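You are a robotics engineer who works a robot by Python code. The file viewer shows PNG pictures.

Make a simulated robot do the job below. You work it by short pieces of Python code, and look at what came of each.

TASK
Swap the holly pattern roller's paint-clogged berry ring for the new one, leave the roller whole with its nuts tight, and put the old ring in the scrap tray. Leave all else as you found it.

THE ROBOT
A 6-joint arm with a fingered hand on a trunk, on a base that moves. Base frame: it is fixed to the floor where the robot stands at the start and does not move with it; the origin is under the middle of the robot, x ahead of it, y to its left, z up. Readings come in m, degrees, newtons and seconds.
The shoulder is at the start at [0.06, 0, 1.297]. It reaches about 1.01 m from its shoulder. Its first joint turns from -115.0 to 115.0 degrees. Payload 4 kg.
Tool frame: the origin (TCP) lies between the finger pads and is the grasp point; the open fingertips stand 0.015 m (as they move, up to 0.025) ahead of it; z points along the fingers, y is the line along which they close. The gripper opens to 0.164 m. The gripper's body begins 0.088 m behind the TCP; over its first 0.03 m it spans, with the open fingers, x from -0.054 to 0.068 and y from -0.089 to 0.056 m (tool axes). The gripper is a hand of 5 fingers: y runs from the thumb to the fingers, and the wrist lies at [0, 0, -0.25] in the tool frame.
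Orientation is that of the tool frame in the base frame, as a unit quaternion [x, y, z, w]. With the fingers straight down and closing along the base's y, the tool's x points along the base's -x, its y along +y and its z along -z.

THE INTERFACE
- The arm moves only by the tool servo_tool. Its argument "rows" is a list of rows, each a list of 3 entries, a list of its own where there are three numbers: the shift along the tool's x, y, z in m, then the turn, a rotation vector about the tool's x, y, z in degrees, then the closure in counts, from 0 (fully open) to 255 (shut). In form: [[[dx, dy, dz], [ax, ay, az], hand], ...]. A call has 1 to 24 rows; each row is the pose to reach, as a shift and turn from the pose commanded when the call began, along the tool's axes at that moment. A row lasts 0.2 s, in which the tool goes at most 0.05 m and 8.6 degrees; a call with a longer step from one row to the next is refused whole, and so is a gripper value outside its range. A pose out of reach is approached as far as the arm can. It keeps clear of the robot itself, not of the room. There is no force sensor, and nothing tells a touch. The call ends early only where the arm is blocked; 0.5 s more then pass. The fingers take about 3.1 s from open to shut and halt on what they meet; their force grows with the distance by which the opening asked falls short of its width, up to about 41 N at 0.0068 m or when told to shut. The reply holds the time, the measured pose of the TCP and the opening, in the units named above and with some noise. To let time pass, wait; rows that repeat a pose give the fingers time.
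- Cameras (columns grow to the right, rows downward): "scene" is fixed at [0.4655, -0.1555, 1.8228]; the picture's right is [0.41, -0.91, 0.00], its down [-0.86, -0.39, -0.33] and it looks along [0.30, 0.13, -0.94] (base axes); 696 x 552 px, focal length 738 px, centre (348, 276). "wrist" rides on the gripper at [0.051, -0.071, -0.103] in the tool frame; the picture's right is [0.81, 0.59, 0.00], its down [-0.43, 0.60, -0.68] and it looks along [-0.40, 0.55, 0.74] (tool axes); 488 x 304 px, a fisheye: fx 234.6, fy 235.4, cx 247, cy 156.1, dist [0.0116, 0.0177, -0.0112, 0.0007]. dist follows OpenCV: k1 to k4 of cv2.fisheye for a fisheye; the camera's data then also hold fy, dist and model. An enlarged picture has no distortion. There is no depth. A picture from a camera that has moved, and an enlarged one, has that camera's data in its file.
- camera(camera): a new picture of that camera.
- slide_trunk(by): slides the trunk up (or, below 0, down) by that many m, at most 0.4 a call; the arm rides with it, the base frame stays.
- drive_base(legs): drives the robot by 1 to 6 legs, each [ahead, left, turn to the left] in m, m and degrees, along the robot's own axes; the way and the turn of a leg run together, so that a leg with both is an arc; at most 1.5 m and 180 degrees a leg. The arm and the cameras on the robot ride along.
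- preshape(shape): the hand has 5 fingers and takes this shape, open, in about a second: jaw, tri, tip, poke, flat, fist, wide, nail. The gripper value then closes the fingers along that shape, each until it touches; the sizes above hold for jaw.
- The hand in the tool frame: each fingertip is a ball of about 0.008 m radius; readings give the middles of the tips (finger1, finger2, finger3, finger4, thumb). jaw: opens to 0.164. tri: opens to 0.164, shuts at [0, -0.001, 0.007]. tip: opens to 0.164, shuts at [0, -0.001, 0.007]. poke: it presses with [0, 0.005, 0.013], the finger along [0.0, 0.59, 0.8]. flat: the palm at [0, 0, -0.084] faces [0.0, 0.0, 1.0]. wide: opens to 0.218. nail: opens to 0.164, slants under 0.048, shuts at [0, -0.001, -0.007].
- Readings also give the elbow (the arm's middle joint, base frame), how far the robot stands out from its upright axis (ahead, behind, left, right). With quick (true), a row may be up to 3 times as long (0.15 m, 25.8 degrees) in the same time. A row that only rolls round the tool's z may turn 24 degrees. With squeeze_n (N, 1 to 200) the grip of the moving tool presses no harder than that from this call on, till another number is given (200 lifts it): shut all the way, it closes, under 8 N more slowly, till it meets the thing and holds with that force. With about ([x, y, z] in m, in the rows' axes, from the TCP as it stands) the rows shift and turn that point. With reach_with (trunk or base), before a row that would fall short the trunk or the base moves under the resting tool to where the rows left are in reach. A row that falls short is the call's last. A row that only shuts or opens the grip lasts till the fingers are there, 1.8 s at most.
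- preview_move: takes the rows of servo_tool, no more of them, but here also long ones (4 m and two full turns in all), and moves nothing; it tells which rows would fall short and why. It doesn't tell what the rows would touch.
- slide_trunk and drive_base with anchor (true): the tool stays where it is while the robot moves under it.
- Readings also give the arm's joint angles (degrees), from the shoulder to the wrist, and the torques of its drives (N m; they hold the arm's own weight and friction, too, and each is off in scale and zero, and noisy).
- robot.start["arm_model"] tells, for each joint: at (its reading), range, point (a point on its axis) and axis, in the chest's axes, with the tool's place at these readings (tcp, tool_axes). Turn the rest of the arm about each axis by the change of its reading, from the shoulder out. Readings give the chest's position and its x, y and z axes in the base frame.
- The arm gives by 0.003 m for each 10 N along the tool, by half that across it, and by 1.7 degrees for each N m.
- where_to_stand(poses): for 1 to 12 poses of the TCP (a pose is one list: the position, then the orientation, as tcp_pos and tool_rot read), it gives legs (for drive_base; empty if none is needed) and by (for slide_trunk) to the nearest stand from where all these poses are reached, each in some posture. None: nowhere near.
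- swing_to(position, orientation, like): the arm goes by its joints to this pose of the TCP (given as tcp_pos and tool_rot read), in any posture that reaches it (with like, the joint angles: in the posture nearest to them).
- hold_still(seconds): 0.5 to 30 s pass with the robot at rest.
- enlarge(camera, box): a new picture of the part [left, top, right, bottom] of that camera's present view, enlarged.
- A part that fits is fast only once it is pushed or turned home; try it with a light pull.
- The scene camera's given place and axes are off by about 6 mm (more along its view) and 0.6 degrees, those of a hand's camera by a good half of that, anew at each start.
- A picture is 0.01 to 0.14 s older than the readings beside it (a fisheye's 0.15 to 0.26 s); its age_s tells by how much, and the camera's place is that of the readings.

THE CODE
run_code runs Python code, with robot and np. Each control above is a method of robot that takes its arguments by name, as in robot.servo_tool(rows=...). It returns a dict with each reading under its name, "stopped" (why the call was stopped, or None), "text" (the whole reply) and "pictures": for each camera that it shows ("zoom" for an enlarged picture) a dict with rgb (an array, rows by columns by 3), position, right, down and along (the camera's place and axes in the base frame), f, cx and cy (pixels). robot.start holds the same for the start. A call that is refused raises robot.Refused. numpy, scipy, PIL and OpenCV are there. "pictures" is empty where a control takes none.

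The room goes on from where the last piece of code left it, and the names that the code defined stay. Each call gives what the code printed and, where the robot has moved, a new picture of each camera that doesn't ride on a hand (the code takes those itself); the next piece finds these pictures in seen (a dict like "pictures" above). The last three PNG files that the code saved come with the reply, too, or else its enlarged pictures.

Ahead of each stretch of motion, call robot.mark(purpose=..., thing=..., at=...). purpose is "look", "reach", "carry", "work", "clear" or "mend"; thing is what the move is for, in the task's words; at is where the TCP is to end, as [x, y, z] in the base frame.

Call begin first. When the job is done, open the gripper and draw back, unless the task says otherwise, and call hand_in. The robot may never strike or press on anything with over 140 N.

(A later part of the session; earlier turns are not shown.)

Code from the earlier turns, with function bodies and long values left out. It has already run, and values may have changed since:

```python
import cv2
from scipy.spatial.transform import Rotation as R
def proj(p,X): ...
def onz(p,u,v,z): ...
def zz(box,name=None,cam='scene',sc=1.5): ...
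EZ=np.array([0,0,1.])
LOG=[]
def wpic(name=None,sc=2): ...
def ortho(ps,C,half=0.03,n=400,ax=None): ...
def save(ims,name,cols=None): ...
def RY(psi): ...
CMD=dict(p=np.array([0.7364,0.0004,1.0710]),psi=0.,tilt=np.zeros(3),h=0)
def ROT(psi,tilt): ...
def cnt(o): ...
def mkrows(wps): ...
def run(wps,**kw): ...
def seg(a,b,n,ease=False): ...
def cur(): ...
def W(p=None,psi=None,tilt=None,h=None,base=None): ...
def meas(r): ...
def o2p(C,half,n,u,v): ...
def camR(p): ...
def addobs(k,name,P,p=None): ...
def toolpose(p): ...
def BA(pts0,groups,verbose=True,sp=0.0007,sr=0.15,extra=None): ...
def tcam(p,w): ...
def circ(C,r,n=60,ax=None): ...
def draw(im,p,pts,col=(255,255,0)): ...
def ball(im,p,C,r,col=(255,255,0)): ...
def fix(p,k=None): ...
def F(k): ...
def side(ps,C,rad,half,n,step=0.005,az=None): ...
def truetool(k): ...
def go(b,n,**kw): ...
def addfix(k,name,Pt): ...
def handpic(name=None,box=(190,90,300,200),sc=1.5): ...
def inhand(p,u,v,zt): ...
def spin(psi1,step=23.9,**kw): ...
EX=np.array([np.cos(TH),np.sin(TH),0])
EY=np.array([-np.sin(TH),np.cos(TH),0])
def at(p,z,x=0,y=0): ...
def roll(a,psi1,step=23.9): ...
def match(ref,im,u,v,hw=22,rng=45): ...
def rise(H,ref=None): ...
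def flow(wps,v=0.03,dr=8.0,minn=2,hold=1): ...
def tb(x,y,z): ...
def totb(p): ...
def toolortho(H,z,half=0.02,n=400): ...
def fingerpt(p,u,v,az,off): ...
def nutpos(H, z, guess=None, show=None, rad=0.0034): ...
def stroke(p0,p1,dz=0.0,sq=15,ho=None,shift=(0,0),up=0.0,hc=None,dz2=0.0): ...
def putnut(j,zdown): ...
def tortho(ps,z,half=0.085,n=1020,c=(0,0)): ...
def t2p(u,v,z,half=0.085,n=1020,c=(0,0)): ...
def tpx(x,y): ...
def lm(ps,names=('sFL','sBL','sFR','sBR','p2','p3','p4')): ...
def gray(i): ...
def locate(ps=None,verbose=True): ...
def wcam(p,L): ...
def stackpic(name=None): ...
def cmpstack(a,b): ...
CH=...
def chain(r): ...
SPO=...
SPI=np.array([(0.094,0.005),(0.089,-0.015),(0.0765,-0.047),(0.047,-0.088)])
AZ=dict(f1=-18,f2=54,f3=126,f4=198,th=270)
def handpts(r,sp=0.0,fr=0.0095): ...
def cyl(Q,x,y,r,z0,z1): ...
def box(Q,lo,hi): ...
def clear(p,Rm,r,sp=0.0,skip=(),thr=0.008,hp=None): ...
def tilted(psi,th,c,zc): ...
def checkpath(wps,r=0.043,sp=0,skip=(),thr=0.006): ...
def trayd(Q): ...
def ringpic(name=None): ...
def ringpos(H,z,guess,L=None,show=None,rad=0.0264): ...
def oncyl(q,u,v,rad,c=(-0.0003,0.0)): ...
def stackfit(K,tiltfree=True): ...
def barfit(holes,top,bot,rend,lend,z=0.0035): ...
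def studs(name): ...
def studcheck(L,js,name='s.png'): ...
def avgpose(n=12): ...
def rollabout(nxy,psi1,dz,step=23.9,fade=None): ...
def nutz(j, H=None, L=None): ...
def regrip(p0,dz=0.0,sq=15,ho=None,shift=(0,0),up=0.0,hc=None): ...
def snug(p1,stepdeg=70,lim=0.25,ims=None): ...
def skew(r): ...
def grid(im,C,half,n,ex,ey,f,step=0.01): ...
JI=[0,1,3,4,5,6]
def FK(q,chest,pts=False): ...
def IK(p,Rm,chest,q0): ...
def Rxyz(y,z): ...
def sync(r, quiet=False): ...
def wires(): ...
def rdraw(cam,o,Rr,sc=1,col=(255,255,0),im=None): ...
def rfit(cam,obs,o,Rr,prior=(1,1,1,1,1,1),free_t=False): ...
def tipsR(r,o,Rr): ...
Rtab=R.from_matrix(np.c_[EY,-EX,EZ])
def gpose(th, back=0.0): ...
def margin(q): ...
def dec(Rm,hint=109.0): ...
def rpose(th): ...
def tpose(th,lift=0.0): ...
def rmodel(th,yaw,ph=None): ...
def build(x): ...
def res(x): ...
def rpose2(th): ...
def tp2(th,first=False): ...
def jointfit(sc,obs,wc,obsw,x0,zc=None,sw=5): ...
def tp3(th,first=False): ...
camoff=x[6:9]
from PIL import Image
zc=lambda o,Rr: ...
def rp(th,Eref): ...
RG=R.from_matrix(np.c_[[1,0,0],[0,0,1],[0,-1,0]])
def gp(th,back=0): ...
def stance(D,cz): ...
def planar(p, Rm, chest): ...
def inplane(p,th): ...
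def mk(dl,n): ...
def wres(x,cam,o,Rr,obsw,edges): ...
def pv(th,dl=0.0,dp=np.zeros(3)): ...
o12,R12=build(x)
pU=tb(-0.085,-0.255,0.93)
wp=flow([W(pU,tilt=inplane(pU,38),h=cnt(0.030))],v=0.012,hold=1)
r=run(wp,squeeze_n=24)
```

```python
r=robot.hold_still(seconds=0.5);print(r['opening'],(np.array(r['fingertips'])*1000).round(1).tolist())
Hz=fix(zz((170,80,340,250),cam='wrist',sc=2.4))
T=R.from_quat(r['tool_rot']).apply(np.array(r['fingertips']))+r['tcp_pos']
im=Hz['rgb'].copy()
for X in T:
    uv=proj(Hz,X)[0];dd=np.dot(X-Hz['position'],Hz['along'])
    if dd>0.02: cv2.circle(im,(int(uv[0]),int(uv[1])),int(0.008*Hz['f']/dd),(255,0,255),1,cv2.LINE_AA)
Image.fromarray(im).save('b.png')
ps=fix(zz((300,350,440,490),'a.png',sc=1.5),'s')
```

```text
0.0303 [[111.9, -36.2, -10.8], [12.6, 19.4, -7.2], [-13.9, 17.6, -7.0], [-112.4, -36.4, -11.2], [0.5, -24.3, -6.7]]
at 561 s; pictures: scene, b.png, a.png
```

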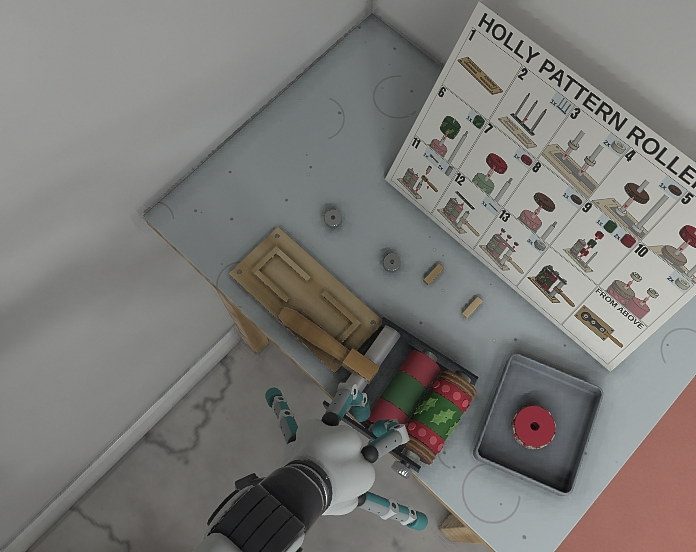

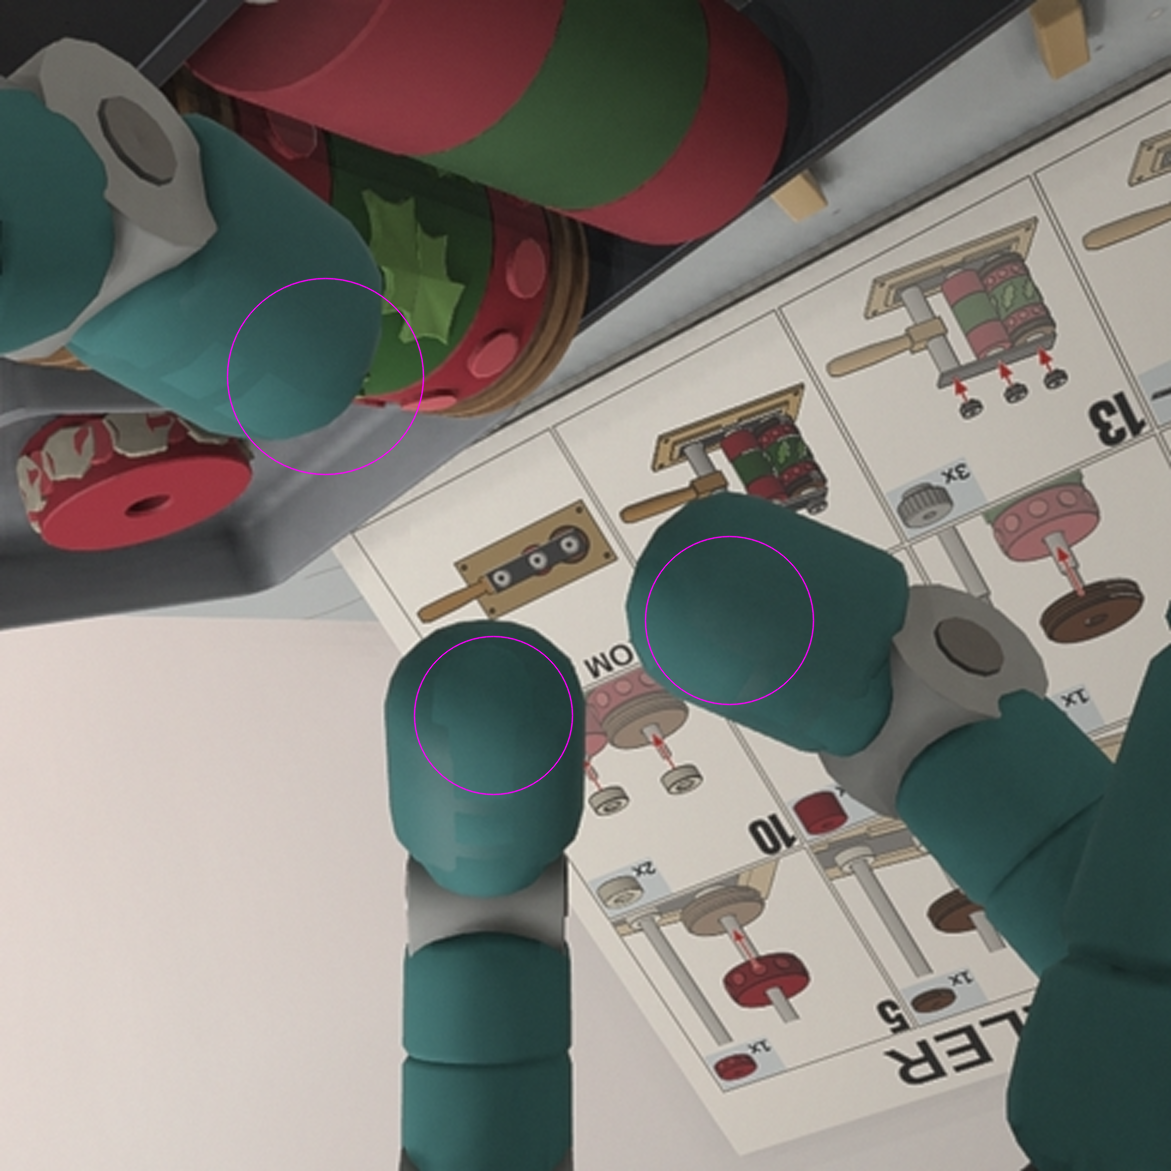

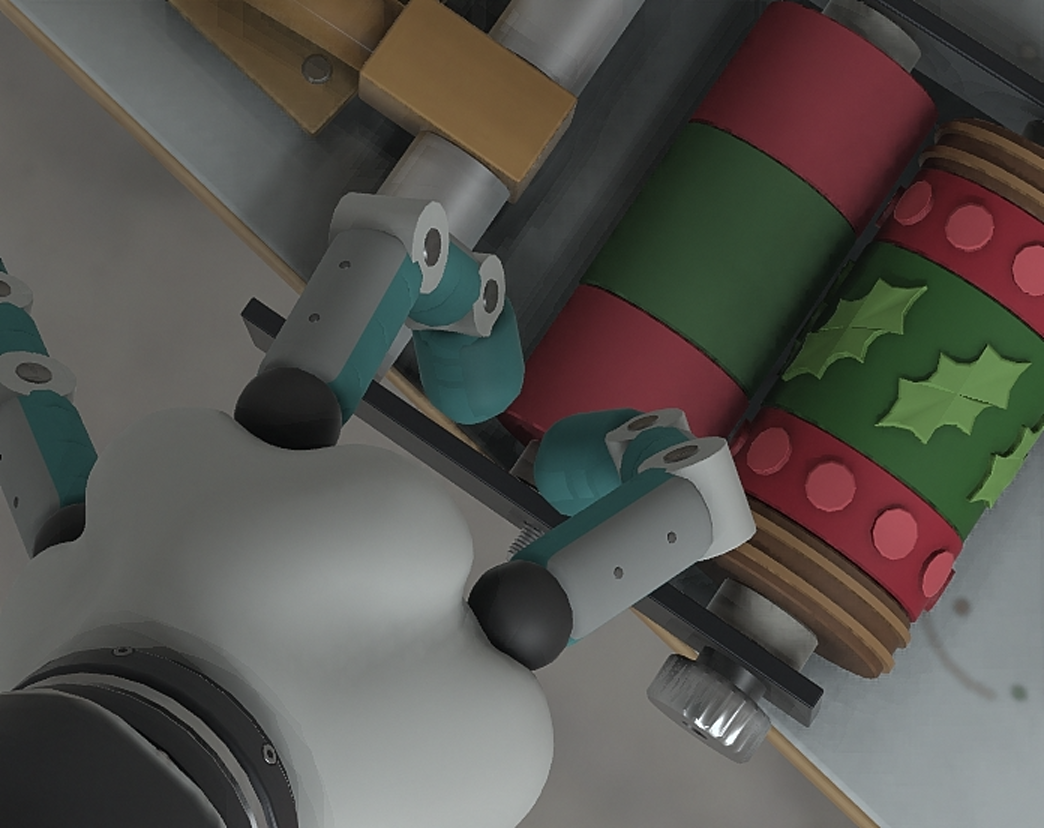

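```python
Rt_=R.from_quat(r['tool_rot']);tp_=np.array(r['tcp_pos'])
def onplane(cam,uv,az,lat,off=np.zeros(3)):
    o=cam['position'];d=onz(cam,uv[0],uv[1],o[2]-0.1)-o
    if np.dot(d,cam['along'])<0:d=-d
    o=Rt_.inv().apply(o+off-tp_);d=Rt_.inv().apply(d)
    a=np.radians(az);er=np.array([np.cos(a),np.sin(a),0]);n=np.array([-np.sin(a),np.cos(a),0])
    s=(lat-o@n)/(d@n);X=o+s*d;return np.array([X@er,X[2]])*1000
Hh_=fix(wpic('w.png',sc=2.5))
print('thumb DIP',onplane(Hz,(140,140),270,0.0095),'finger2 DIP',onplane(Hz,(970,645),54,-0.009))
for nm_,uv,az,lat in (('f2 MCP',(288,408),54,0),('f2 PIP',(431,246),54,0.010),('f2 DIP',(490,293),54,0.009),('f3 MCP',(521,614),126,0),('f3 PIP',(681,453),126,-0.010),('f3 DIP',(641,424),126,-0.009)):
    print(nm_,onplane(ps,uv,az,lat,camoff))
```

```text
thumb DIP [ 50.824  -17.2145] finger2 DIP [ 41.0107 -14.254 ]
f2 MCP [ 46.9788 -86.9016]
f2 PIP [ 63.6936 -42.4989]
f2 DIP [ 43.8788 -13.2353]
f3 MCP [ 48.2098 -90.4796]
f3 PIP [ 67.3578 -47.4672]
f3 DIP [ 47.5266 -20.0009]
at 561 s; pictures: w.png
```

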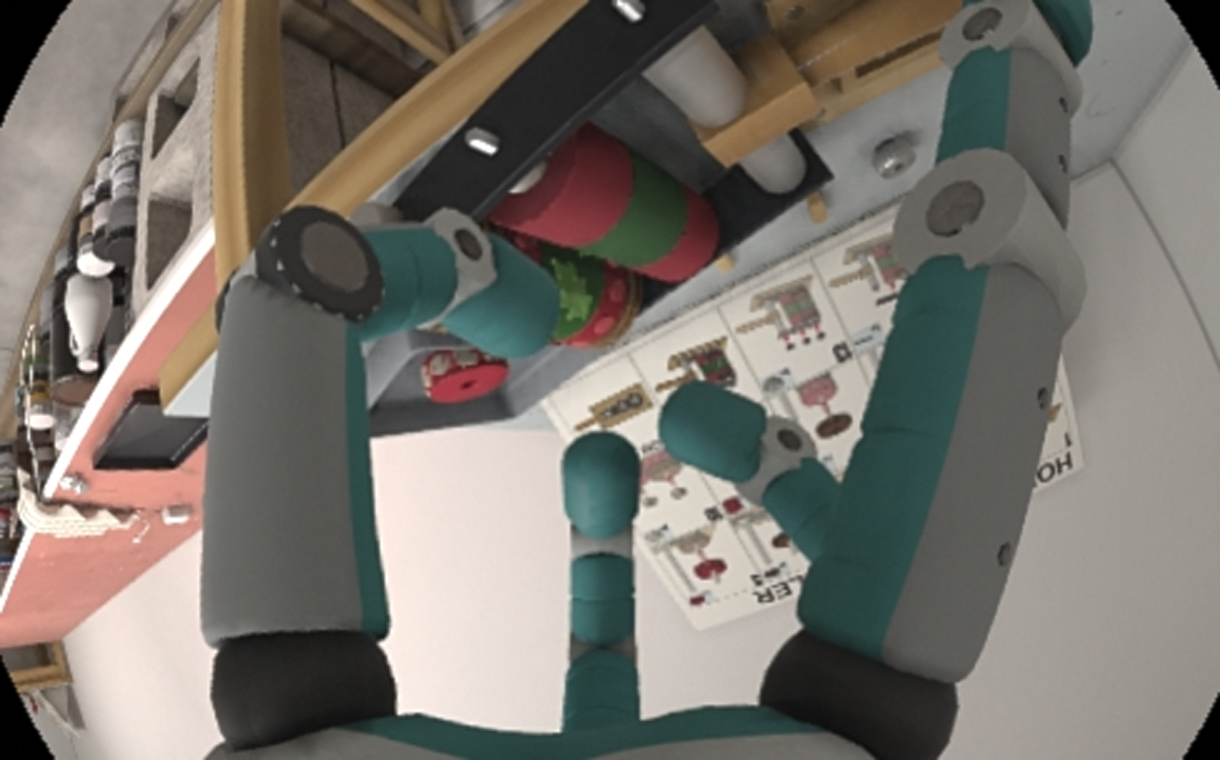

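```python
print(CH,SPO,SPI,AZ)
for lat in (0.008,0.010,0.012):
    print(lat,'PIP',onplane(Hh_,(331/2.5,255/2.5),270,lat),'DIP',onplane(Hh_,(467/2.5,241/2.5),270,lat))
# thumb outline against its mid-plane
g=np.arange(600);Yg,Zg=np.meshgrid(-0.10+g*0.0002,-0.10+g*0.0002)
P=np.stack([np.zeros_like(Yg),Yg,Zg],-1).reshape(-1,3);uv=proj(Hh_,Rt_.apply(P)+tp_).reshape(600,600,2).astype(np.float32)
im=cv2.remap(Hh_['rgb'],uv[...,0]-.5,uv[...,1]-.5,cv2.INTER_CUBIC)
for v in np.arange(-0.1,0.021,0.01):
    k=int((v+0.1)/0.0002);cv2.line(im,(k,0),(k,599),(255,255,0),1);cv2.line(im,(0,k),(599,k),(255,255,0),1)
Image.fromarray(cv2.resize(im,None,fx=1.6,fy=1.6)).save('a.png')
```

```text
{0.0185: [(0.0185, 0.005), (0.036, -0.0065), (0.0516, -0.038)], 0.0285: [(0.0285, 0.0065), (0.0455, -0.007), (0.0586, -0.039)], 0.0435: [(0.0435, 0.0065), (0.059, -0.009), (0.068, -0.043)], 0.09: [(0.09, 0.007), (0.0874, -0.0143), (0.0754, -0.047)]} [[ 0.117  -0.009 ]
 [ 0.1032 -0.0234]
 [ 0.0797 -0.0503]
 [ 0.047  -0.088 ]] [[ 0.094   0.005 ]
 [ 0.089  -0.015 ]
 [ 0.0765 -0.047 ]
 [ 0.047  -0.088 ]] {'f1': -18, 'f2': 54, 'f3': 126, 'f4': 198, 'th': 270}
0.008 PIP [ 67.8431 -42.0314] DIP [ 50.7854 -14.2559]
0.01 PIP [ 68.0631 -44.551 ] DIP [ 51.7194 -17.9383]
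0.012 PIP [ 68.283  -47.0707] DIP [ 52.6534 -21.6207]
at 561 s; pictures: a.png
```

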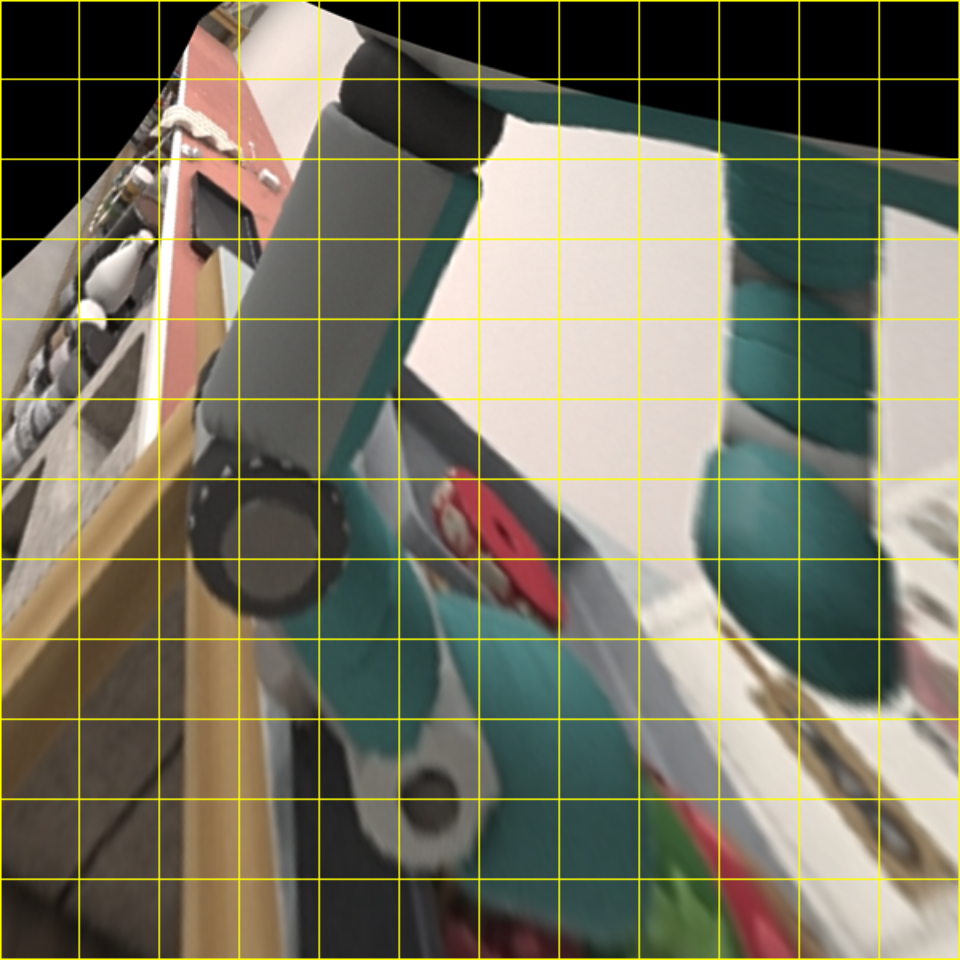

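```python
def nchain(o,thumb):
    # (radial,z) of tip sphere, DIP, PIP, MCP in the nail shape
    rt=(o+0.016)/2+(0.0012 if thumb else 0.0)
    if o>0.055:
        c=chain(rt).copy();c[0,0]+=0.004 if thumb else 0.001;return c
    k=np.clip((0.03-o)/0.025,-1,1);an=np.radians(70+4*k)
    tip=np.array([rt+(0.0055 if thumb else 0.001),-0.008 if thumb else -0.0065]);dip=tip+0.0213*np.array([np.sin(an),-np.cos(an)]);m=np.array([0.047,-0.088])
    L1,L2=0.0483,0.0328;d=np.linalg.norm(dip-m);a=(L1**2-L2**2+d*d)/(2*d);hh=np.sqrt(max(L1**2-a*a,0));e=(dip-m)/d
    return np.array([tip,dip,m+a*e+hh*np.array([e[1],-e[0]]),m])
def hpts(o,sp=0.0):
    out={}
    for f,az in AZ.items():
        c=SPO*(1-sp)+SPI*sp if f in('f1','f4') else nchain(o,f=='th')
        q=np.vstack([np.linspace(c[i],c[i+1],14) for i in range(3)]);a=np.radians(az)
        out[f]=(np.c_[q[:,0]*np.cos(a),q[:,0]*np.sin(a),q[:,1]],np.r_[[0.0095]*14,[0.0087]*14,[0.0105]*14])
    return out
def sdf(P,parts=False):
    s,t,u=P.T
    def cy(s0,r_,t0,t1):
        a=np.hypot(s-s0,u)-r_;b=np.maximum(t0-t,t-t1);return np.minimum(np.maximum(a,b),0)+np.hypot(np.maximum(a,0),np.maximum(b,0))
    def bx(lo,hi):
        q=np.maximum(np.array(lo)-P,P-np.array(hi));return np.linalg.norm(np.maximum(q,0),axis=1)+np.minimum(q.max(1),0)
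    D={'pat':cy(0,.0275,-.0548,.0548),'ink':cy(.0524,.023,-.0568,.0556),'w0':cy(0,.0125,-.0668,.0668),'w1':cy(.0524,.0125,-.0668,.0668),'tube':cy(.1127,.013,-.0668,.0668),
       'top':bx((-.019,.0668,-.01685),(.1317,.0713,.01685)),'bot':bx((-.019,-.0713,-.01685),(.1317,-.0668,.01685)),'nut0':cy(0,.0145,.077,.0879),'st1':cy(.0524,.003,.07,.0802),'st2':cy(.1127,.003,.07,.0802),
       'blk':bx((.0985,-.012,-.014),(.143,.012,.014)),'han':np.sqrt(np.maximum(np.maximum(.15-s,s-.245),0)**2+t*t+u*u)-.0135}
    return D if parts else np.min(list(D.values()),0)
def relR(tau,gam,rho):
    # tau>0: hand leans to the -u side; gam>0: pattern-side spare finger swings to -u; rho>0: it rises
    return R.from_rotvec([0,-np.radians(gam),0])*R.from_rotvec([0,0,-np.radians(rho)])*R.from_rotvec([-np.radians(tau),0,0])*RG
def clr(Rr_,pt,o,sp=0.0,txt=True):
    out={}
    for f,(q,rad) in hpts(o,sp).items():
        D=sdf(Rr_.apply(q)+pt,True);best=sorted([((d-rad).min(),k) for k,d in D.items()])
        out[f]=best
    return ' | '.join('%s '%f+' '.join('%s %.1f'%(k,1000*d) for d,k in b[:3 if f=='th' else 1]) for f,b in out.items()) if txt else out
def tipat(Rr_,o,stu):
    c=nchain(o,True)[0];return np.array(stu)-Rr_.apply([0,-c[0],c[1]])
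print(nchain(0.03,True)*1000,nchain(0.005,True)*1000,nchain(0.048,True)*1000,sep='\n')
for a_ in ((35,0,0),(0,10,0),(0,0,10)): print(a_,relR(*a_).apply([[0,0,-0.1],[-0.112,0,0]]).round(4).tolist())
for gam in (0,5,8,12):
  for tau in (-8,0):
    Rr_=relR(tau,gam,0)
    for stu in ((0.089,0.054,-0.002),(0.089,0.052,0.001)):
        print(gam,tau,stu,clr(Rr_,tipat(Rr_,0.005,stu),0.005))
```

```text
[[ 29.7     -8.    ]
 [ 49.7155 -15.285 ]
 [ 66.162  -43.6637]
 [ 47.     -88.    ]]
[[ 17.2     -8.    ]
 [ 37.6749 -13.8711]
 [ 56.5967 -40.663 ]
 [ 47.     -88.    ]]
[[ 38.7     -8.    ]
 [ 58.3241 -16.2815]
 [ 71.4451 -46.3428]
 [ 47.     -88.    ]]
(35, 0, 0) [[0.0, 0.0819, -0.0574], [-0.112, 0.0, 0.0]]
(0, 10, 0) [[0.0, 0.1, 0.0], [-0.1103, 0.0, -0.0194]]
(0, 0, 10) [[0.0174, 0.0985, 0.0], [-0.1103, 0.0194, 0.0]]
0 -8 (0.089, 0.054, -0.002) f1 top 31.3 | f2 tube 6.9 | f3 ink 5.8 | f4 nut0 -13.5 | th top -3.8 tube 1.3 ink 4.2
0 -8 (0.089, 0.052, 0.001) f1 top 30.0 | f2 tube 9.4 | f3 ink 7.8 | f4 nut0 -13.5 | th top -4.4 tube 1.2 ink 4.1
0 0 (0.089, 0.054, -0.002) f1 top 31.0 | f2 top 6.7 | f3 ink 6.1 | f4 nut0 -10.1 | th top -1.3 tube 1.3 ink 4.2
0 0 (0.089, 0.052, 0.001) f1 top 29.7 | f2 tube 9.8 | f3 ink 8.1 | f4 nut0 -13.0 | th top -1.4 tube 1.2 ink 4.1
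5 -8 (0.089, 0.054, -0.002) f1 top 31.1 | f2 tube 8.7 | f3 ink 3.6 | f4 nut0 -7.2 | th top -3.8 tube 1.3 ink 4.2
5 -8 (0.089, 0.052, 0.001) f1 top 29.8 | f2 tube 11.1 | f3 ink 5.7 | f4 nut0 -10.0 | th top -4.5 tube 1.0 ink 4.1
5 0 (0.089, 0.054, -0.002) f1 top 31.2 | f2 top 7.0 | f3 ink 3.9 | f4 nut0 -2.9 | th top -1.3 tube 1.3 ink 4.2
5 0 (0.089, 0.052, 0.001) f1 top 29.9 | f2 top 10.2 | f3 ink 5.9 | f4 nut0 -5.7 | th top -1.4 tube 1.0 ink 4.1
8 -8 (0.089, 0.054, -0.002) f1 top 30.8 | f2 tube 9.7 | f3 ink 2.3 | f4 nut0 -3.2 | th top -3.9 tube 1.2 ink 4.2
8 -8 (0.089, 0.052, 0.001) f1 top 29.5 | f2 tube 12.1 | f3 ink 4.4 | f4 nut0 -6.0 | th top -4.6 tube 0.8 ink 4.1
8 0 (0.089, 0.054, -0.002) f1 top 31.1 | f2 top 7.1 | f3 ink 2.5 | f4 pat 1.3 | th top -1.3 tube 1.2 ink 4.2
8 0 (0.089, 0.052, 0.001) f1 top 29.8 | f2 top 10.4 | f3 ink 4.6 | f4 pat -2.1 | th top -1.5 tube 0.8 ink 4.1
12 -8 (0.089, 0.054, -0.002) f1 top 30.2 | f2 top 10.2 | f3 ink 0.4 | f4 nut0 2.4 | th top -4.0 tube 1.1 ink 4.2
12 -8 (0.089, 0.052, 0.001) f1 top 28.8 | f2 top 13.3 | f3 ink 2.6 | f4 nut0 -0.7 | th top -4.9 tube 0.5 ink 4.1
12 0 (0.089, 0.054, -0.002) f1 top 30.8 | f2 top 7.1 | f3 ink 0.6 | f4 pat 6.2 | th top -1.4 tube 1.1 ink 4.2
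12 0 (0.089, 0.052, 0.001) f1 top 29.5 | f2 top 10.4 | f3 ink 2.8 | f4 pat 2.7 | th top -1.7 tube 0.5 ink 4.1
at 561 s; pictures: none, as the robot has not moved
```

```python
from scipy.optimize import minimize
def parts(Rr_,pt,o,sp=0.0):
    out={}
    for f,(q,rad) in hpts(o,sp).items():
        D=sdf(Rr_.apply(q)+pt,True)
        for k,d in D.items(): out[f,k]=(d-rad).min()
    return out
def seat(Rr_,o,up,s=0.0885,t0=0.054,u0=0.008):
    # hand as high as it goes against the bar; 'up' in the roller's frame
    q,rad=hpts(o)['th'];up=np.array([up[1],up[2]]);up=up/np.linalg.norm(up);sd=np.array([-up[1],up[0]]);res=[]
    for w_ in np.arange(-0.02,0.0201,0.001):
        lo,hi=-0.02,0.02
        pen=lambda k:(sdf(Rr_.apply(q)+tipat(Rr_,o,(s,*(np.array([t0,u0])+sd*w_+up*k))),True)['top']-rad).min()<0
        ks=np.arange(-0.02,0.02,0.002);hit=[k for k in ks if pen(k)]
        if not hit: continue
        hi=hit[0];lo=hi-0.002
        for _ in range(5):
            m=(lo+hi)/2
            if pen(m):hi=m
            else:lo=m
        res.append((lo,*(np.array([t0,u0])+sd*w_+up*lo)))
    return np.array(res)
for o_ in (0.005,0.012):
  for tau,gam,rho in ((35,14,0),(43,14,0),(43,18,0),(43,14,12),(43,18,22),(43,14,30),(50,18,22)):
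    Rr_=relR(tau,gam,rho);S=seat(Rr_,o_,(0,1,0));b=S[np.argmax(S[:,0])];u0=S[np.argmin(abs(S[:,2]-0.0))]
    print(o_,tau,gam,rho,'t,u %.4f %.4f'%tuple(b[1:]),'barrier %.1f'%(1000*(b[0]-u0[0])),clr(Rr_,tipat(Rr_,o_,(0.0885,*b[1:])),o_))
```

```text
0.005 35 14 0 t,u 0.0578 0.0200 barrier 0.6 f1 top 29.9 | f2 top 17.2 | f3 top 13.9 | f4 pat -11.4 | th tube -3.2 top 0.0 ink 7.4
0.005 43 14 0 t,u 0.0606 0.0260 barrier 3.3 f1 top 29.5 | f2 top 21.7 | f3 top 18.5 | f4 pat -15.1 | th tube -4.5 top 0.0 ink 8.8
0.005 43 18 0 t,u 0.0604 0.0250 barrier 3.1 f1 top 30.5 | f2 top 20.8 | f3 top 16.7 | f4 pat -11.7 | th tube -6.4 top 0.0 ink 9.6
0.005 43 14 12 t,u 0.0606 0.0260 barrier 3.3 f1 han 22.4 | f2 top 22.2 | f3 top 19.6 | f4 top -9.0 | th tube -3.0 top 0.0 ink 6.9
0.005 43 18 22 t,u 0.0601 0.0250 barrier 2.9 f1 han 17.5 | f2 top 22.0 | f3 top 19.0 | f4 nut0 0.0 | th tube -3.8 top 0.0 ink 6.5
0.005 43 14 30 t,u 0.0604 0.0260 barrier 3.1 f1 han 5.9 | f2 top 22.9 | f3 top 20.9 | f4 nut0 8.1 | th tube -1.0 top 0.0 ink 4.1
0.005 50 18 22 t,u 0.0624 0.0280 barrier 5.2 f1 han 20.3 | f2 top 23.8 | f3 top 21.5 | f4 nut0 -2.6 | th tube -3.4 top 0.0 ink 6.1
0.012 35 14 0 t,u 0.0575 0.0190 barrier 0.2 f1 top 30.3 | f2 top 21.9 | f3 top 17.7 | f4 pat -11.7 | th tube -3.2 top 0.0 ink 7.1
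0.012 43 14 0 t,u 0.0602 0.0250 barrier 3.0 f1 top 30.3 | f2 top 26.6 | f3 top 22.5 | f4 pat -13.9 | th tube -4.2 top 0.0 ink 8.6
0.012 43 18 0 t,u 0.0597 0.0240 barrier 2.5 f1 top 30.8 | f2 top 25.6 | f3 top 20.4 | f4 pat -12.1 | th tube -6.1 top 0.0 ink 9.2
0.012 43 14 12 t,u 0.0601 0.0250 barrier 2.9 f1 han 24.8 | f2 top 27.0 | f3 top 24.0 | f4 nut0 -8.1 | th tube -2.9 top 0.0 ink 6.8
0.012 43 18 22 t,u 0.0596 0.0240 barrier 2.3 f1 han 19.8 | f2 top 26.8 | f3 top 23.4 | f4 nut0 -0.6 | th tube -3.6 top 0.0 ink 6.5
0.012 43 14 30 t,u 0.0598 0.0250 barrier 2.6 f1 han 8.1 | f2 top 27.5 | f3 top 25.6 | f4 nut0 9.6 | th tube -1.0 top 0.0 ink 4.1
0.012 50 18 22 t,u 0.0617 0.0270 barrier 4.4 f1 han 22.4 | f2 top 28.4 | f3 top 26.0 | f4 nut0 -2.5 | th tube -3.3 top 0.0 ink 6.0
at 561 s; pictures: none, as the robot has not moved
```

```python
best=[]
for gam in (-5,0,5,10,15):
  for rho in (26,30,34):
    Rr_=relR(43,gam,rho);S=seat(Rr_,0.005,(0,1,0),s=0.087);b=S[np.argmax(S[:,0])]
    print(gam,rho,'t,u %.4f %.4f'%tuple(b[1:]),clr(Rr_,tipat(Rr_,0.005,(0.087,*b[1:])),0.005))
def upR(yaw,phi=0.0):
    # upright roller, yawed (0: handle +Y), handle raised by phi
    return R.from_rotvec(EZ*np.radians(yaw))*R.from_rotvec(EY*np.pi/2)*Rtab*R.from_rotvec([0,0,np.radians(phi)])
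print(upR(180,32).apply(np.eye(3))@np.c_[EX,EY,EZ])
def IKs(poses,chest,q0):
    out=[];q=q0
    for p_,Rm in poses:
        q,c=IK(p_,Rm,chest,q);out.append((q,c))
    return out
def hookpose(Rroll,hook,rel=(43,8,30),stu=(0.087,0.0604,0.025),o=0.005):
    Rr_=relR(*rel);pt=tipat(Rr_,o,stu);return hook+Rroll.apply(pt-np.array([0.087,0.0668,0])),Rroll*Rr_
H0=tb(0.04,-0.215,0.957);H1=tb(0.02,-0.215,1.01);H2=tb(0,-0.02,1.005);H3=tb(0,-0.087,0.963)
poses=[hookpose(upR(3,0),H0)]+[hookpose(upR(3,32*k),H0*(1-k)+H1*k) for k in (0.5,1)]+[hookpose(upR(3+177*k,32),H1*(1-k)+H2*k) for k in np.linspace(0.05,1,20)]+[hookpose(upR(180,32*(1-k)),H2*(1-k)+H3*k) for k in (0.33,0.66,1)]
for bx,by,cz in ((0.2,0.05,1.3),(0.2,0.05,1.44),(0.26,0.05,1.3),(0.26,0.05,1.44),(0.22,-0.1,1.44),(0.28,0.05,1.4)):
    for q0 in ([20,30,0,120,50,-40,-50],[20,30,0,120,-130,40,130]):
        out=IKs(poses,np.array([bx,by,cz]),q0);Q=np.array([q for q,c in out])
        print(bx,by,cz,'cost %.1f'%max(c for q,c in out),'min',Q.min(0)[JI],'max',Q.max(0)[JI],'start',Q[0,4:],'end',Q[-1,4:])
```

```text
-5 26 t,u 0.0611 0.0270 f1 han -18.5 | f2 top 19.9 | f3 top 21.9 | f4 nut0 5.9 | th ink -2.9 top 0.0 w1 7.6
-5 30 t,u 0.0609 0.0270 f1 han -20.3 | f2 top 19.7 | f3 top 21.7 | f4 nut0 11.5 | th ink -3.4 top 0.0 w1 7.1
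-5 34 t,u 0.0609 0.0270 f1 han -21.9 | f2 top 19.7 | f3 top 21.5 | f4 nut0 17.3 | th ink -3.9 top 0.0 w1 6.6
0 26 t,u 0.0610 0.0270 f1 han -10.9 | f2 top 21.1 | f3 top 22.1 | f4 nut0 3.3 | th ink -1.1 top 0.0 tube 7.4
0 30 t,u 0.0609 0.0270 f1 han -13.1 | f2 top 21.1 | f3 top 22.0 | f4 nut0 9.3 | th ink -1.7 top 0.0 tube 7.9
0 34 t,u 0.0607 0.0270 f1 han -15.2 | f2 top 21.1 | f3 top 21.9 | f4 nut0 15.6 | th ink -2.2 top 0.0 w1 8.3
5 26 t,u 0.0609 0.0270 f1 han -3.3 | f2 top 22.2 | f3 top 22.1 | f4 nut0 1.6 | th top 0.0 ink 0.4 tube 4.8
5 30 t,u 0.0608 0.0270 f1 han -6.0 | f2 top 22.2 | f3 top 22.1 | f4 nut0 8.5 | th ink -0.1 top 0.0 tube 5.2
5 34 t,u 0.0607 0.0270 f1 han -8.4 | f2 top 22.3 | f3 top 22.2 | f4 nut0 15.4 | th ink -0.7 top 0.0 tube 5.6
10 26 t,u 0.0605 0.0260 f1 han 3.1 | f2 top 22.1 | f3 top 20.9 | f4 nut0 1.0 | th top 0.0 ink 1.9 tube 2.2
10 30 t,u 0.0604 0.0260 f1 han 0.1 | f2 top 22.2 | f3 top 21.1 | f4 nut0 8.0 | th top 0.0 ink 1.3 tube 2.7
10 34 t,u 0.0602 0.0260 f1 han -2.6 | f2 top 22.4 | f3 top 21.2 | f4 nut0 15.0 | th top 0.0 ink 0.7 tube 3.1
15 26 t,u 0.0602 0.0260 f1 han 10.4 | f2 top 22.9 | f3 top 20.6 | f4 nut0 1.5 | th tube -0.6 top 0.0 ink 3.5
15 30 t,u 0.0601 0.0260 f1 han 7.2 | f2 top 23.1 | f3 top 20.8 | f4 nut0 7.9 | th tube -0.2 top 0.0 ink 2.9
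15 34 t,u 0.0601 0.0260 f1 han 4.4 | f2 top 23.3 | f3 top 21.1 | f4 nut0 14.8 | th top 0.0 tube 0.2 ink 2.4
[[-0.     -0.848   0.5299]
 [ 0.      0.5299  0.848 ]
 [-1.      0.      0.    ]]
0.2 0.05 1.3 cost 0.0 min [   3.5   31.3   87.7 -167.1  -78.   -49.3] max [ 26.2  60.  133.   52.2 -22.9  39.2] start [ 52.2 -45.  -49.3] end [-152.8  -78.   -22.1]
0.2 0.05 1.3 cost 0.0 min [   3.6   31.2   87.8 -347.1   22.9  130.7] max [  26.2   60.   133.  -127.8   78.   219.2] start [-127.8   44.9  130.7] end [-332.8   78.   157.9]
0.2 0.05 1.44 cost 0.0 min [   3.6   55.8   73.4 -166.6  -73.6  -40.7] max [ 26.2  80.  122.6  46.4 -35.8  27. ] start [ 46.4 -50.4 -40.7] end [-152.2  -73.6  -24.5]
0.2 0.05 1.44 cost 0.0 min [   3.6   55.8   73.4 -346.6   35.8  139.2] max [  26.2   80.   122.6 -133.6   73.6  207. ] start [-133.6   50.4  139.2] end [-332.3   73.6  155.5]
0.26 0.05 1.3 cost 0.0 min [   3.9   27.8  100.6 -166.9  -72.1  -41.5] max [ 30.6  54.9 142.   45.7 -28.5  31.5] start [ 45.7 -49.8 -41.5] end [-153.7  -72.1  -26.4]
0.26 0.05 1.3 cost 0.0 min [   4.    27.7  100.6 -346.9   28.5  138.5] max [  30.6   54.9  142.  -134.2   72.1  211.5] start [-134.2   49.8  138.5] end [-333.7   72.1  153.6]
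0.26 0.05 1.44 cost 0.0 min [   4.    55.2   86.4 -165.9  -66.5  -33.6] max [ 30.6  75.4 130.7  41.  -38.3  19.2] start [ 41.  -56.5 -33.6] end [-152.7  -66.5  -29.5]
0.26 0.05 1.44 cost 0.0 min [   4.    55.2   86.5 -345.9   38.3  146.4] max [  30.6   75.4  130.7 -139.    66.4  199.2] start [-139.    56.5  146.4] end [-332.7   66.4  150.5]
0.22 -0.1 1.44 cost 0.0 min [ -16.4   55.3   80.1 -156.7  -65.6  -39.7] max [  5.5  75.7 129.8  68.4 -37.2  26.8] start [ 68.4 -50.9 -39.7] end [-138.4  -63.8  -24.2]
0.22 -0.1 1.44 cost 0.0 min [ -16.4   55.2   80.2 -336.7   37.1  140.3] max [   5.5   75.7  129.8 -111.6   65.6  206.7] start [-111.6   50.9  140.3] end [-318.5   63.8  155.8]
0.28 0.05 1.4 cost 0.0 min [   4.1   47.6   95.1 -166.   -65.3  -32.8] max [ 32.4  68.2 137.3  40.1 -38.2  19.2] start [ 40.1 -57.5 -32.8] end [-153.1  -65.3  -30.4]
0.28 0.05 1.4 cost 0.0 min [   4.1   47.5   95.1 -346.    38.2  147.2] max [  32.4   68.2  137.3 -139.9   65.3  199.2] start [-139.9   57.4  147.2] end [-333.1   65.3  149.6]
at 561 s; pictures: none, as the robot has not moved
```

```python
def worst(x,ops,txt=False):
    tau,gam,rho,s,t,u=x;Rr_=relR(tau,gam,rho);pt=tipat(Rr_,ops[-1],np.array([s,t,u])/1000);m=[]
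    for o_ in ops:
        P=parts(Rr_,pt,o_);k=min(P,key=P.get);m.append((round(P[k]*1000,1),k))
    return m if txt else min(a for a,b in m)
for oe in (0.005,0.012):
  for tmin in (46,50):
    def f(x):
        tau,gam,rho,s,t,u=x;Rr_=relR(tau,gam,rho);pt=tipat(Rr_,oe,np.array([s,t,u])/1000)
        v=np.array([d for o_ in (0.02,oe) for d in parts(Rr_,pt,o_).values()])*1000
        return np.log(np.sum(np.exp(-v*1.5)))/1.5+10*max(0,tmin-t)+0.2*max(0,tau)**2+0.2*max(0,rho-10)**2
    so=minimize(f,[-3,13,5,88,50,-5],method='Nelder-Mead',options=dict(maxfev=900,initial_simplex=np.array([-3,13,5,88,51,-5])+np.vstack([np.zeros(6),np.diag([4,3,4,2,2,2])])))
    print(oe,tmin,so.x.round(1),worst(so.x,(0.048,0.035,0.02,oe),True))
    x=so.x;Rr_=relR(*x[:3]);print('    ',clr(Rr_,tipat(Rr_,oe,x[3:]/1000),oe))
```

```text
0.005 46 [ 0.3  8.1 10.1 88.  47.3 -1.5] [(np.float64(3.0), ('f4', 'nut0')), (np.float64(3.0), ('f4', 'nut0')), (np.float64(2.8), ('th', 'tube')), (np.float64(2.0), ('f3', 'ink'))]
     f1 han 6.1 | f2 tube 11.4 | f3 ink 2.0 | f4 nut0 3.0 | th tube 2.0 ink 3.1 top 3.1
0.005 50 [ 0.3  6.9 10.1 88.4 50.  -2.8] [(np.float64(2.9), ('f4', 'nut0')), (np.float64(2.9), ('f4', 'nut0')), (np.float64(2.6), ('f3', 'ink')), (np.float64(2.0), ('th', 'tube'))]
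     f1 han 9.6 | f2 tube 9.7 | f3 ink 2.0 | f4 nut0 2.9 | th tube 2.0 top 2.8 ink 3.6
0.012 46 [ 0.3  9.6 10.1 87.8 47.8 -3.2] [(np.float64(3.2), ('f4', 'nut0')), (np.float64(3.2), ('f4', 'nut0')), (np.float64(2.8), ('th', 'tube')), (np.float64(2.4), ('f3', 'ink'))]
     f1 han 6.2 | f2 tube 15.2 | f3 ink 2.4 | f4 nut0 3.2 | th tube 2.5 ink 3.0 top 3.6
0.012 50 [ 0.3  8.7 10.2 88.  50.  -3.9] [(np.float64(3.2), ('f4', 'nut0')), (np.float64(3.2), ('f4', 'nut0')), (np.float64(2.9), ('th', 'tube')), (np.float64(2.3), ('f3', 'ink'))]
     f1 han 8.4 | f2 top 14.0 | f3 ink 2.3 | f4 nut0 3.2 | th tube 2.5 top 2.8 ink 3.3
at 561 s; pictures: none, as the robot has not moved
```

```python
TOFF=np.array([-0.0048,0.0049,-0.0002])   # true - cmd
DRO=R.from_rotvec(np.radians([-0.3,0.2,-0.45]))  # true = cmd * DRO
def towp(p_,Rm,h,hint=105):
    ps_,tl_=dec(Rm*DRO.inv(),hint);return W(p_-TOFF,psi=ps_,tilt=tl_,h=h)
def fingpose(o,Rr,stu,rel=(-50,-5,0),op=0.082):
    Rr_=relR(*rel);m=np.array([0,0.809*(op+0.016)/2,0.0065]);return o+Rr.apply(np.array(stu)-Rr_.apply(m)),Rr*Rr_
oT,RT_=build([-0.040,-0.3055,0,np.radians(2.5),np.radians(4.0),0.8462])
hD=cnt(0.082)
A_=towp(*fingpose(o12,R12,(0.058,0.051,0.045)),hD);B_=towp(*fingpose(o12,R12,(0.058,0.051,0.0165)),hD);C_=towp(*fingpose(oT,RT_,(0.058,0.0595,0.0165)),hD)
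chn=np.array(r['chest position']) if 'chest position' in r else np.array(LOG[-1]['chest position']);q=LOG[-1]['joint angles']
for w_ in (A_,B_,C_):
    q,c=IK(w_[0],ROT(w_[1],w_[2]),chn,q);print(np.array(totb(w_[0])),round(w_[1],1),w_[2].round(1),q)
Rr_=relR(-50,-5,0);print(clr(Rr_,R12.inv().apply(fingpose(o12,R12,(0.058,0.051,0.0165))[0]-o12),0.082))
robot.mark(purpose='mend',thing='holly pattern roller',at=[float(v) for v in C_[0]])
wp=[W(h=hD)]+flow([A_],v=0.012,dr=4,hold=0)
wp=[(a,b,c,hD) for a,b,c,d in wp]
r=run(wp,squeeze_n=200);meas(r);tipsR(r,o12+camoff,R12)
ps=fix(zz((300,350,440,490),sc=1.5),'s');Image.fromarray(rdraw(ps,o12,R12)).save('a.png')
H=wpic();Image.fromarray(rdraw(fix(H),o12+camoff,R12,sc=2.5)).save('w.png')
```

```text
[-0.0913 -0.2606  0.8652] 98.2 [-15.7 -38.6   0. ] [ 15.   10.6   0.  111.  -15.8  17.7   6.4]
[-0.0905 -0.2627  0.8368] 98.2 [-15.7 -38.6   0. ] [ 15.3  12.9   0.  112.6 -19.3  13.9   9.9]
[-0.1302 -0.2569  0.8386] 103.9 [-18.8 -36.    0. ] [ 12.2   7.8   0.  118.4 -35.3  17.4  32.1]
f1 top 48.4 | f2 ink 5.3 | f3 pat -2.2 | f4 nut0 36.6 | th top 48.6 st1 49.4 w1 54.6
t 564.0 cmd [ 0.5822 -0.1349  0.8652] 98.2 dp mm [-2.6  4.8  1. ] drot [-0.54  0.13 -0.38] open 0.0818 j7 6.9 tq [-0.08, -15.7, -0.29, -9.38, -0.18, -0.78, 0.03]
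r [0.1176 0.0486 0.0482 0.1173 0.048 ] z [-0.0108  0.007   0.0066 -0.0104  0.0064] az [ -18.   54.  126. -162.  -90.]
[[165. 117.  -0.]
 [ 85.  48.  42.]
 [ 28.  48.  47.]
 [-58. 118.  18.]
 [ 52. 115. -11.]]
at 564 s; pictures: scene, a.png, w.png
```

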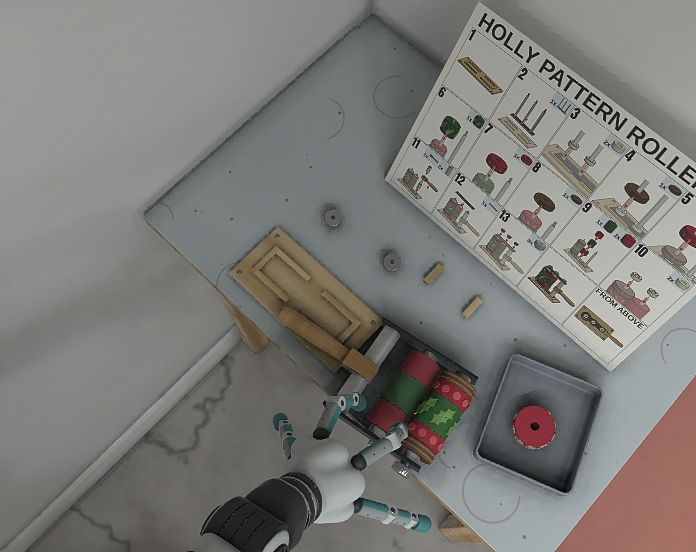

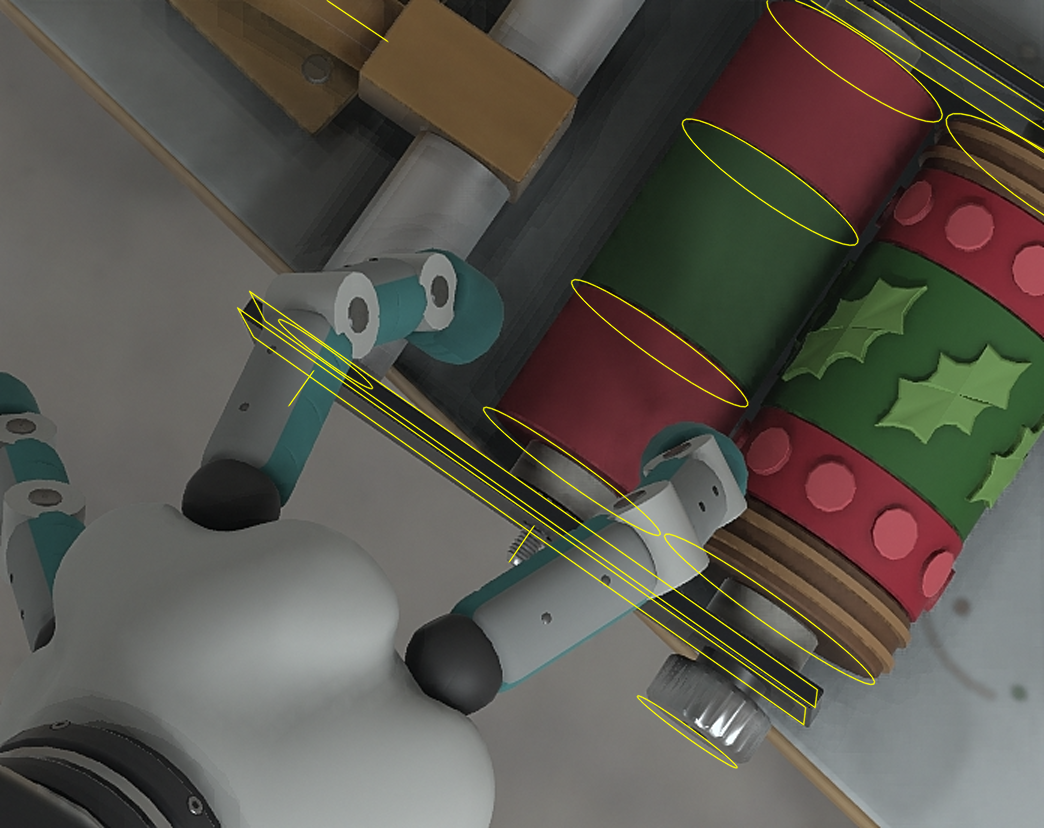

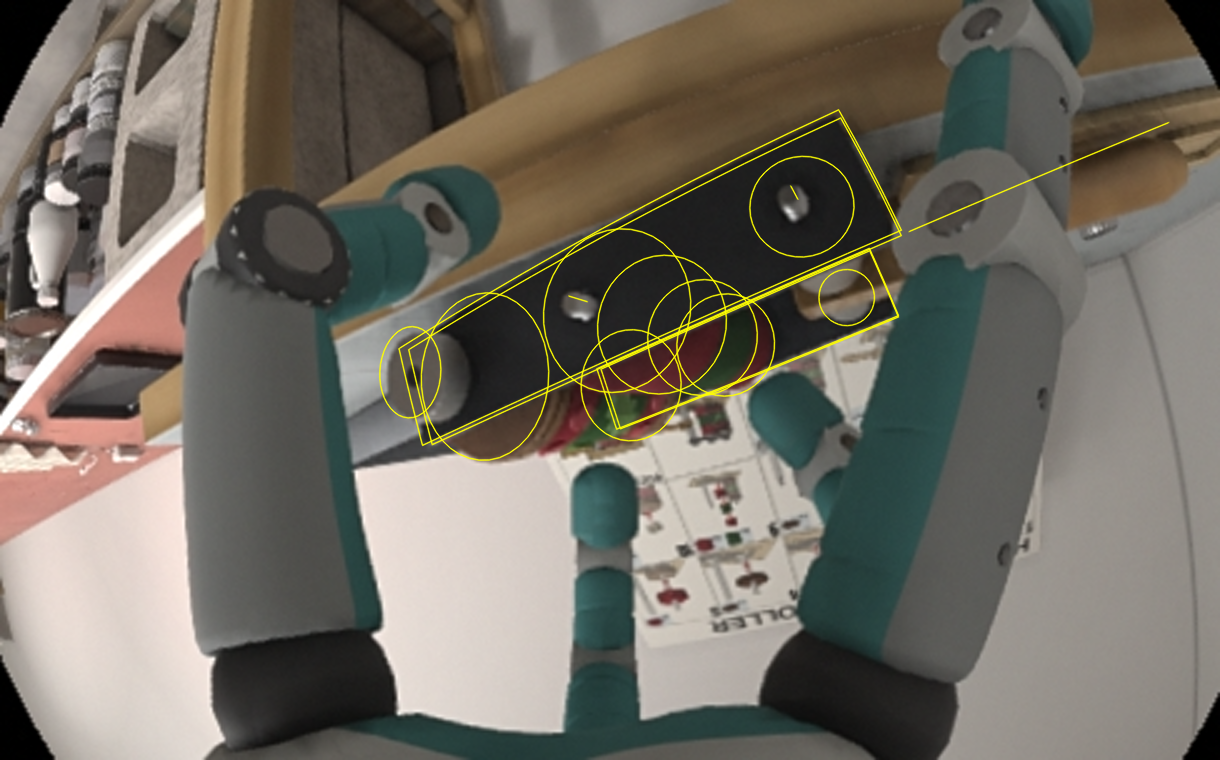

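```python
tv=R12.apply([0,1,0])
B2=W(B_[0]+tv*0.004+[0,0,0.0005],base=B_);C2=W(C_[0]+tv*0.001+[0,0,0.0005],base=C_)
wp=seg(cur(),B2,4,ease=True)+seg(B2,C2,9,ease=True)
r=run(wp);meas(r);tipsR(r,oT+camoff,RT_)
ps=fix(zz((290,320,480,510),sc=1.5),'s');Image.fromarray(rdraw(ps,oT,RT_)).save('a.png')
H=wpic();Image.fromarray(rdraw(fix(H),oT+camoff,RT_,sc=2.5)).save('w.png')
```

```text
t 567.0 cmd [ 0.5456 -0.1184  0.839 ] 103.9 dp mm [-0.8  4.6 -0. ] drot [-0.67  0.02 -0.56] open 0.0831 j7 33.5 tq [-0.52, -14.14, -0.08, -7.07, -0.1, 0.08, 0.05]
r [0.1176 0.0497 0.0515 0.1173 0.048 ] z [-0.0108  0.0067  0.0073 -0.0104  0.0064] az [ -18.   54.  125. -162.  -90.]
[[165. 124. -30.]
 [ 86.  55.  14.]
 [ 28.  53.  20.]
 [-57. 125. -10.]
 [ 52. 122. -40.]]
at 567 s; pictures: scene, a.png, w.png
```

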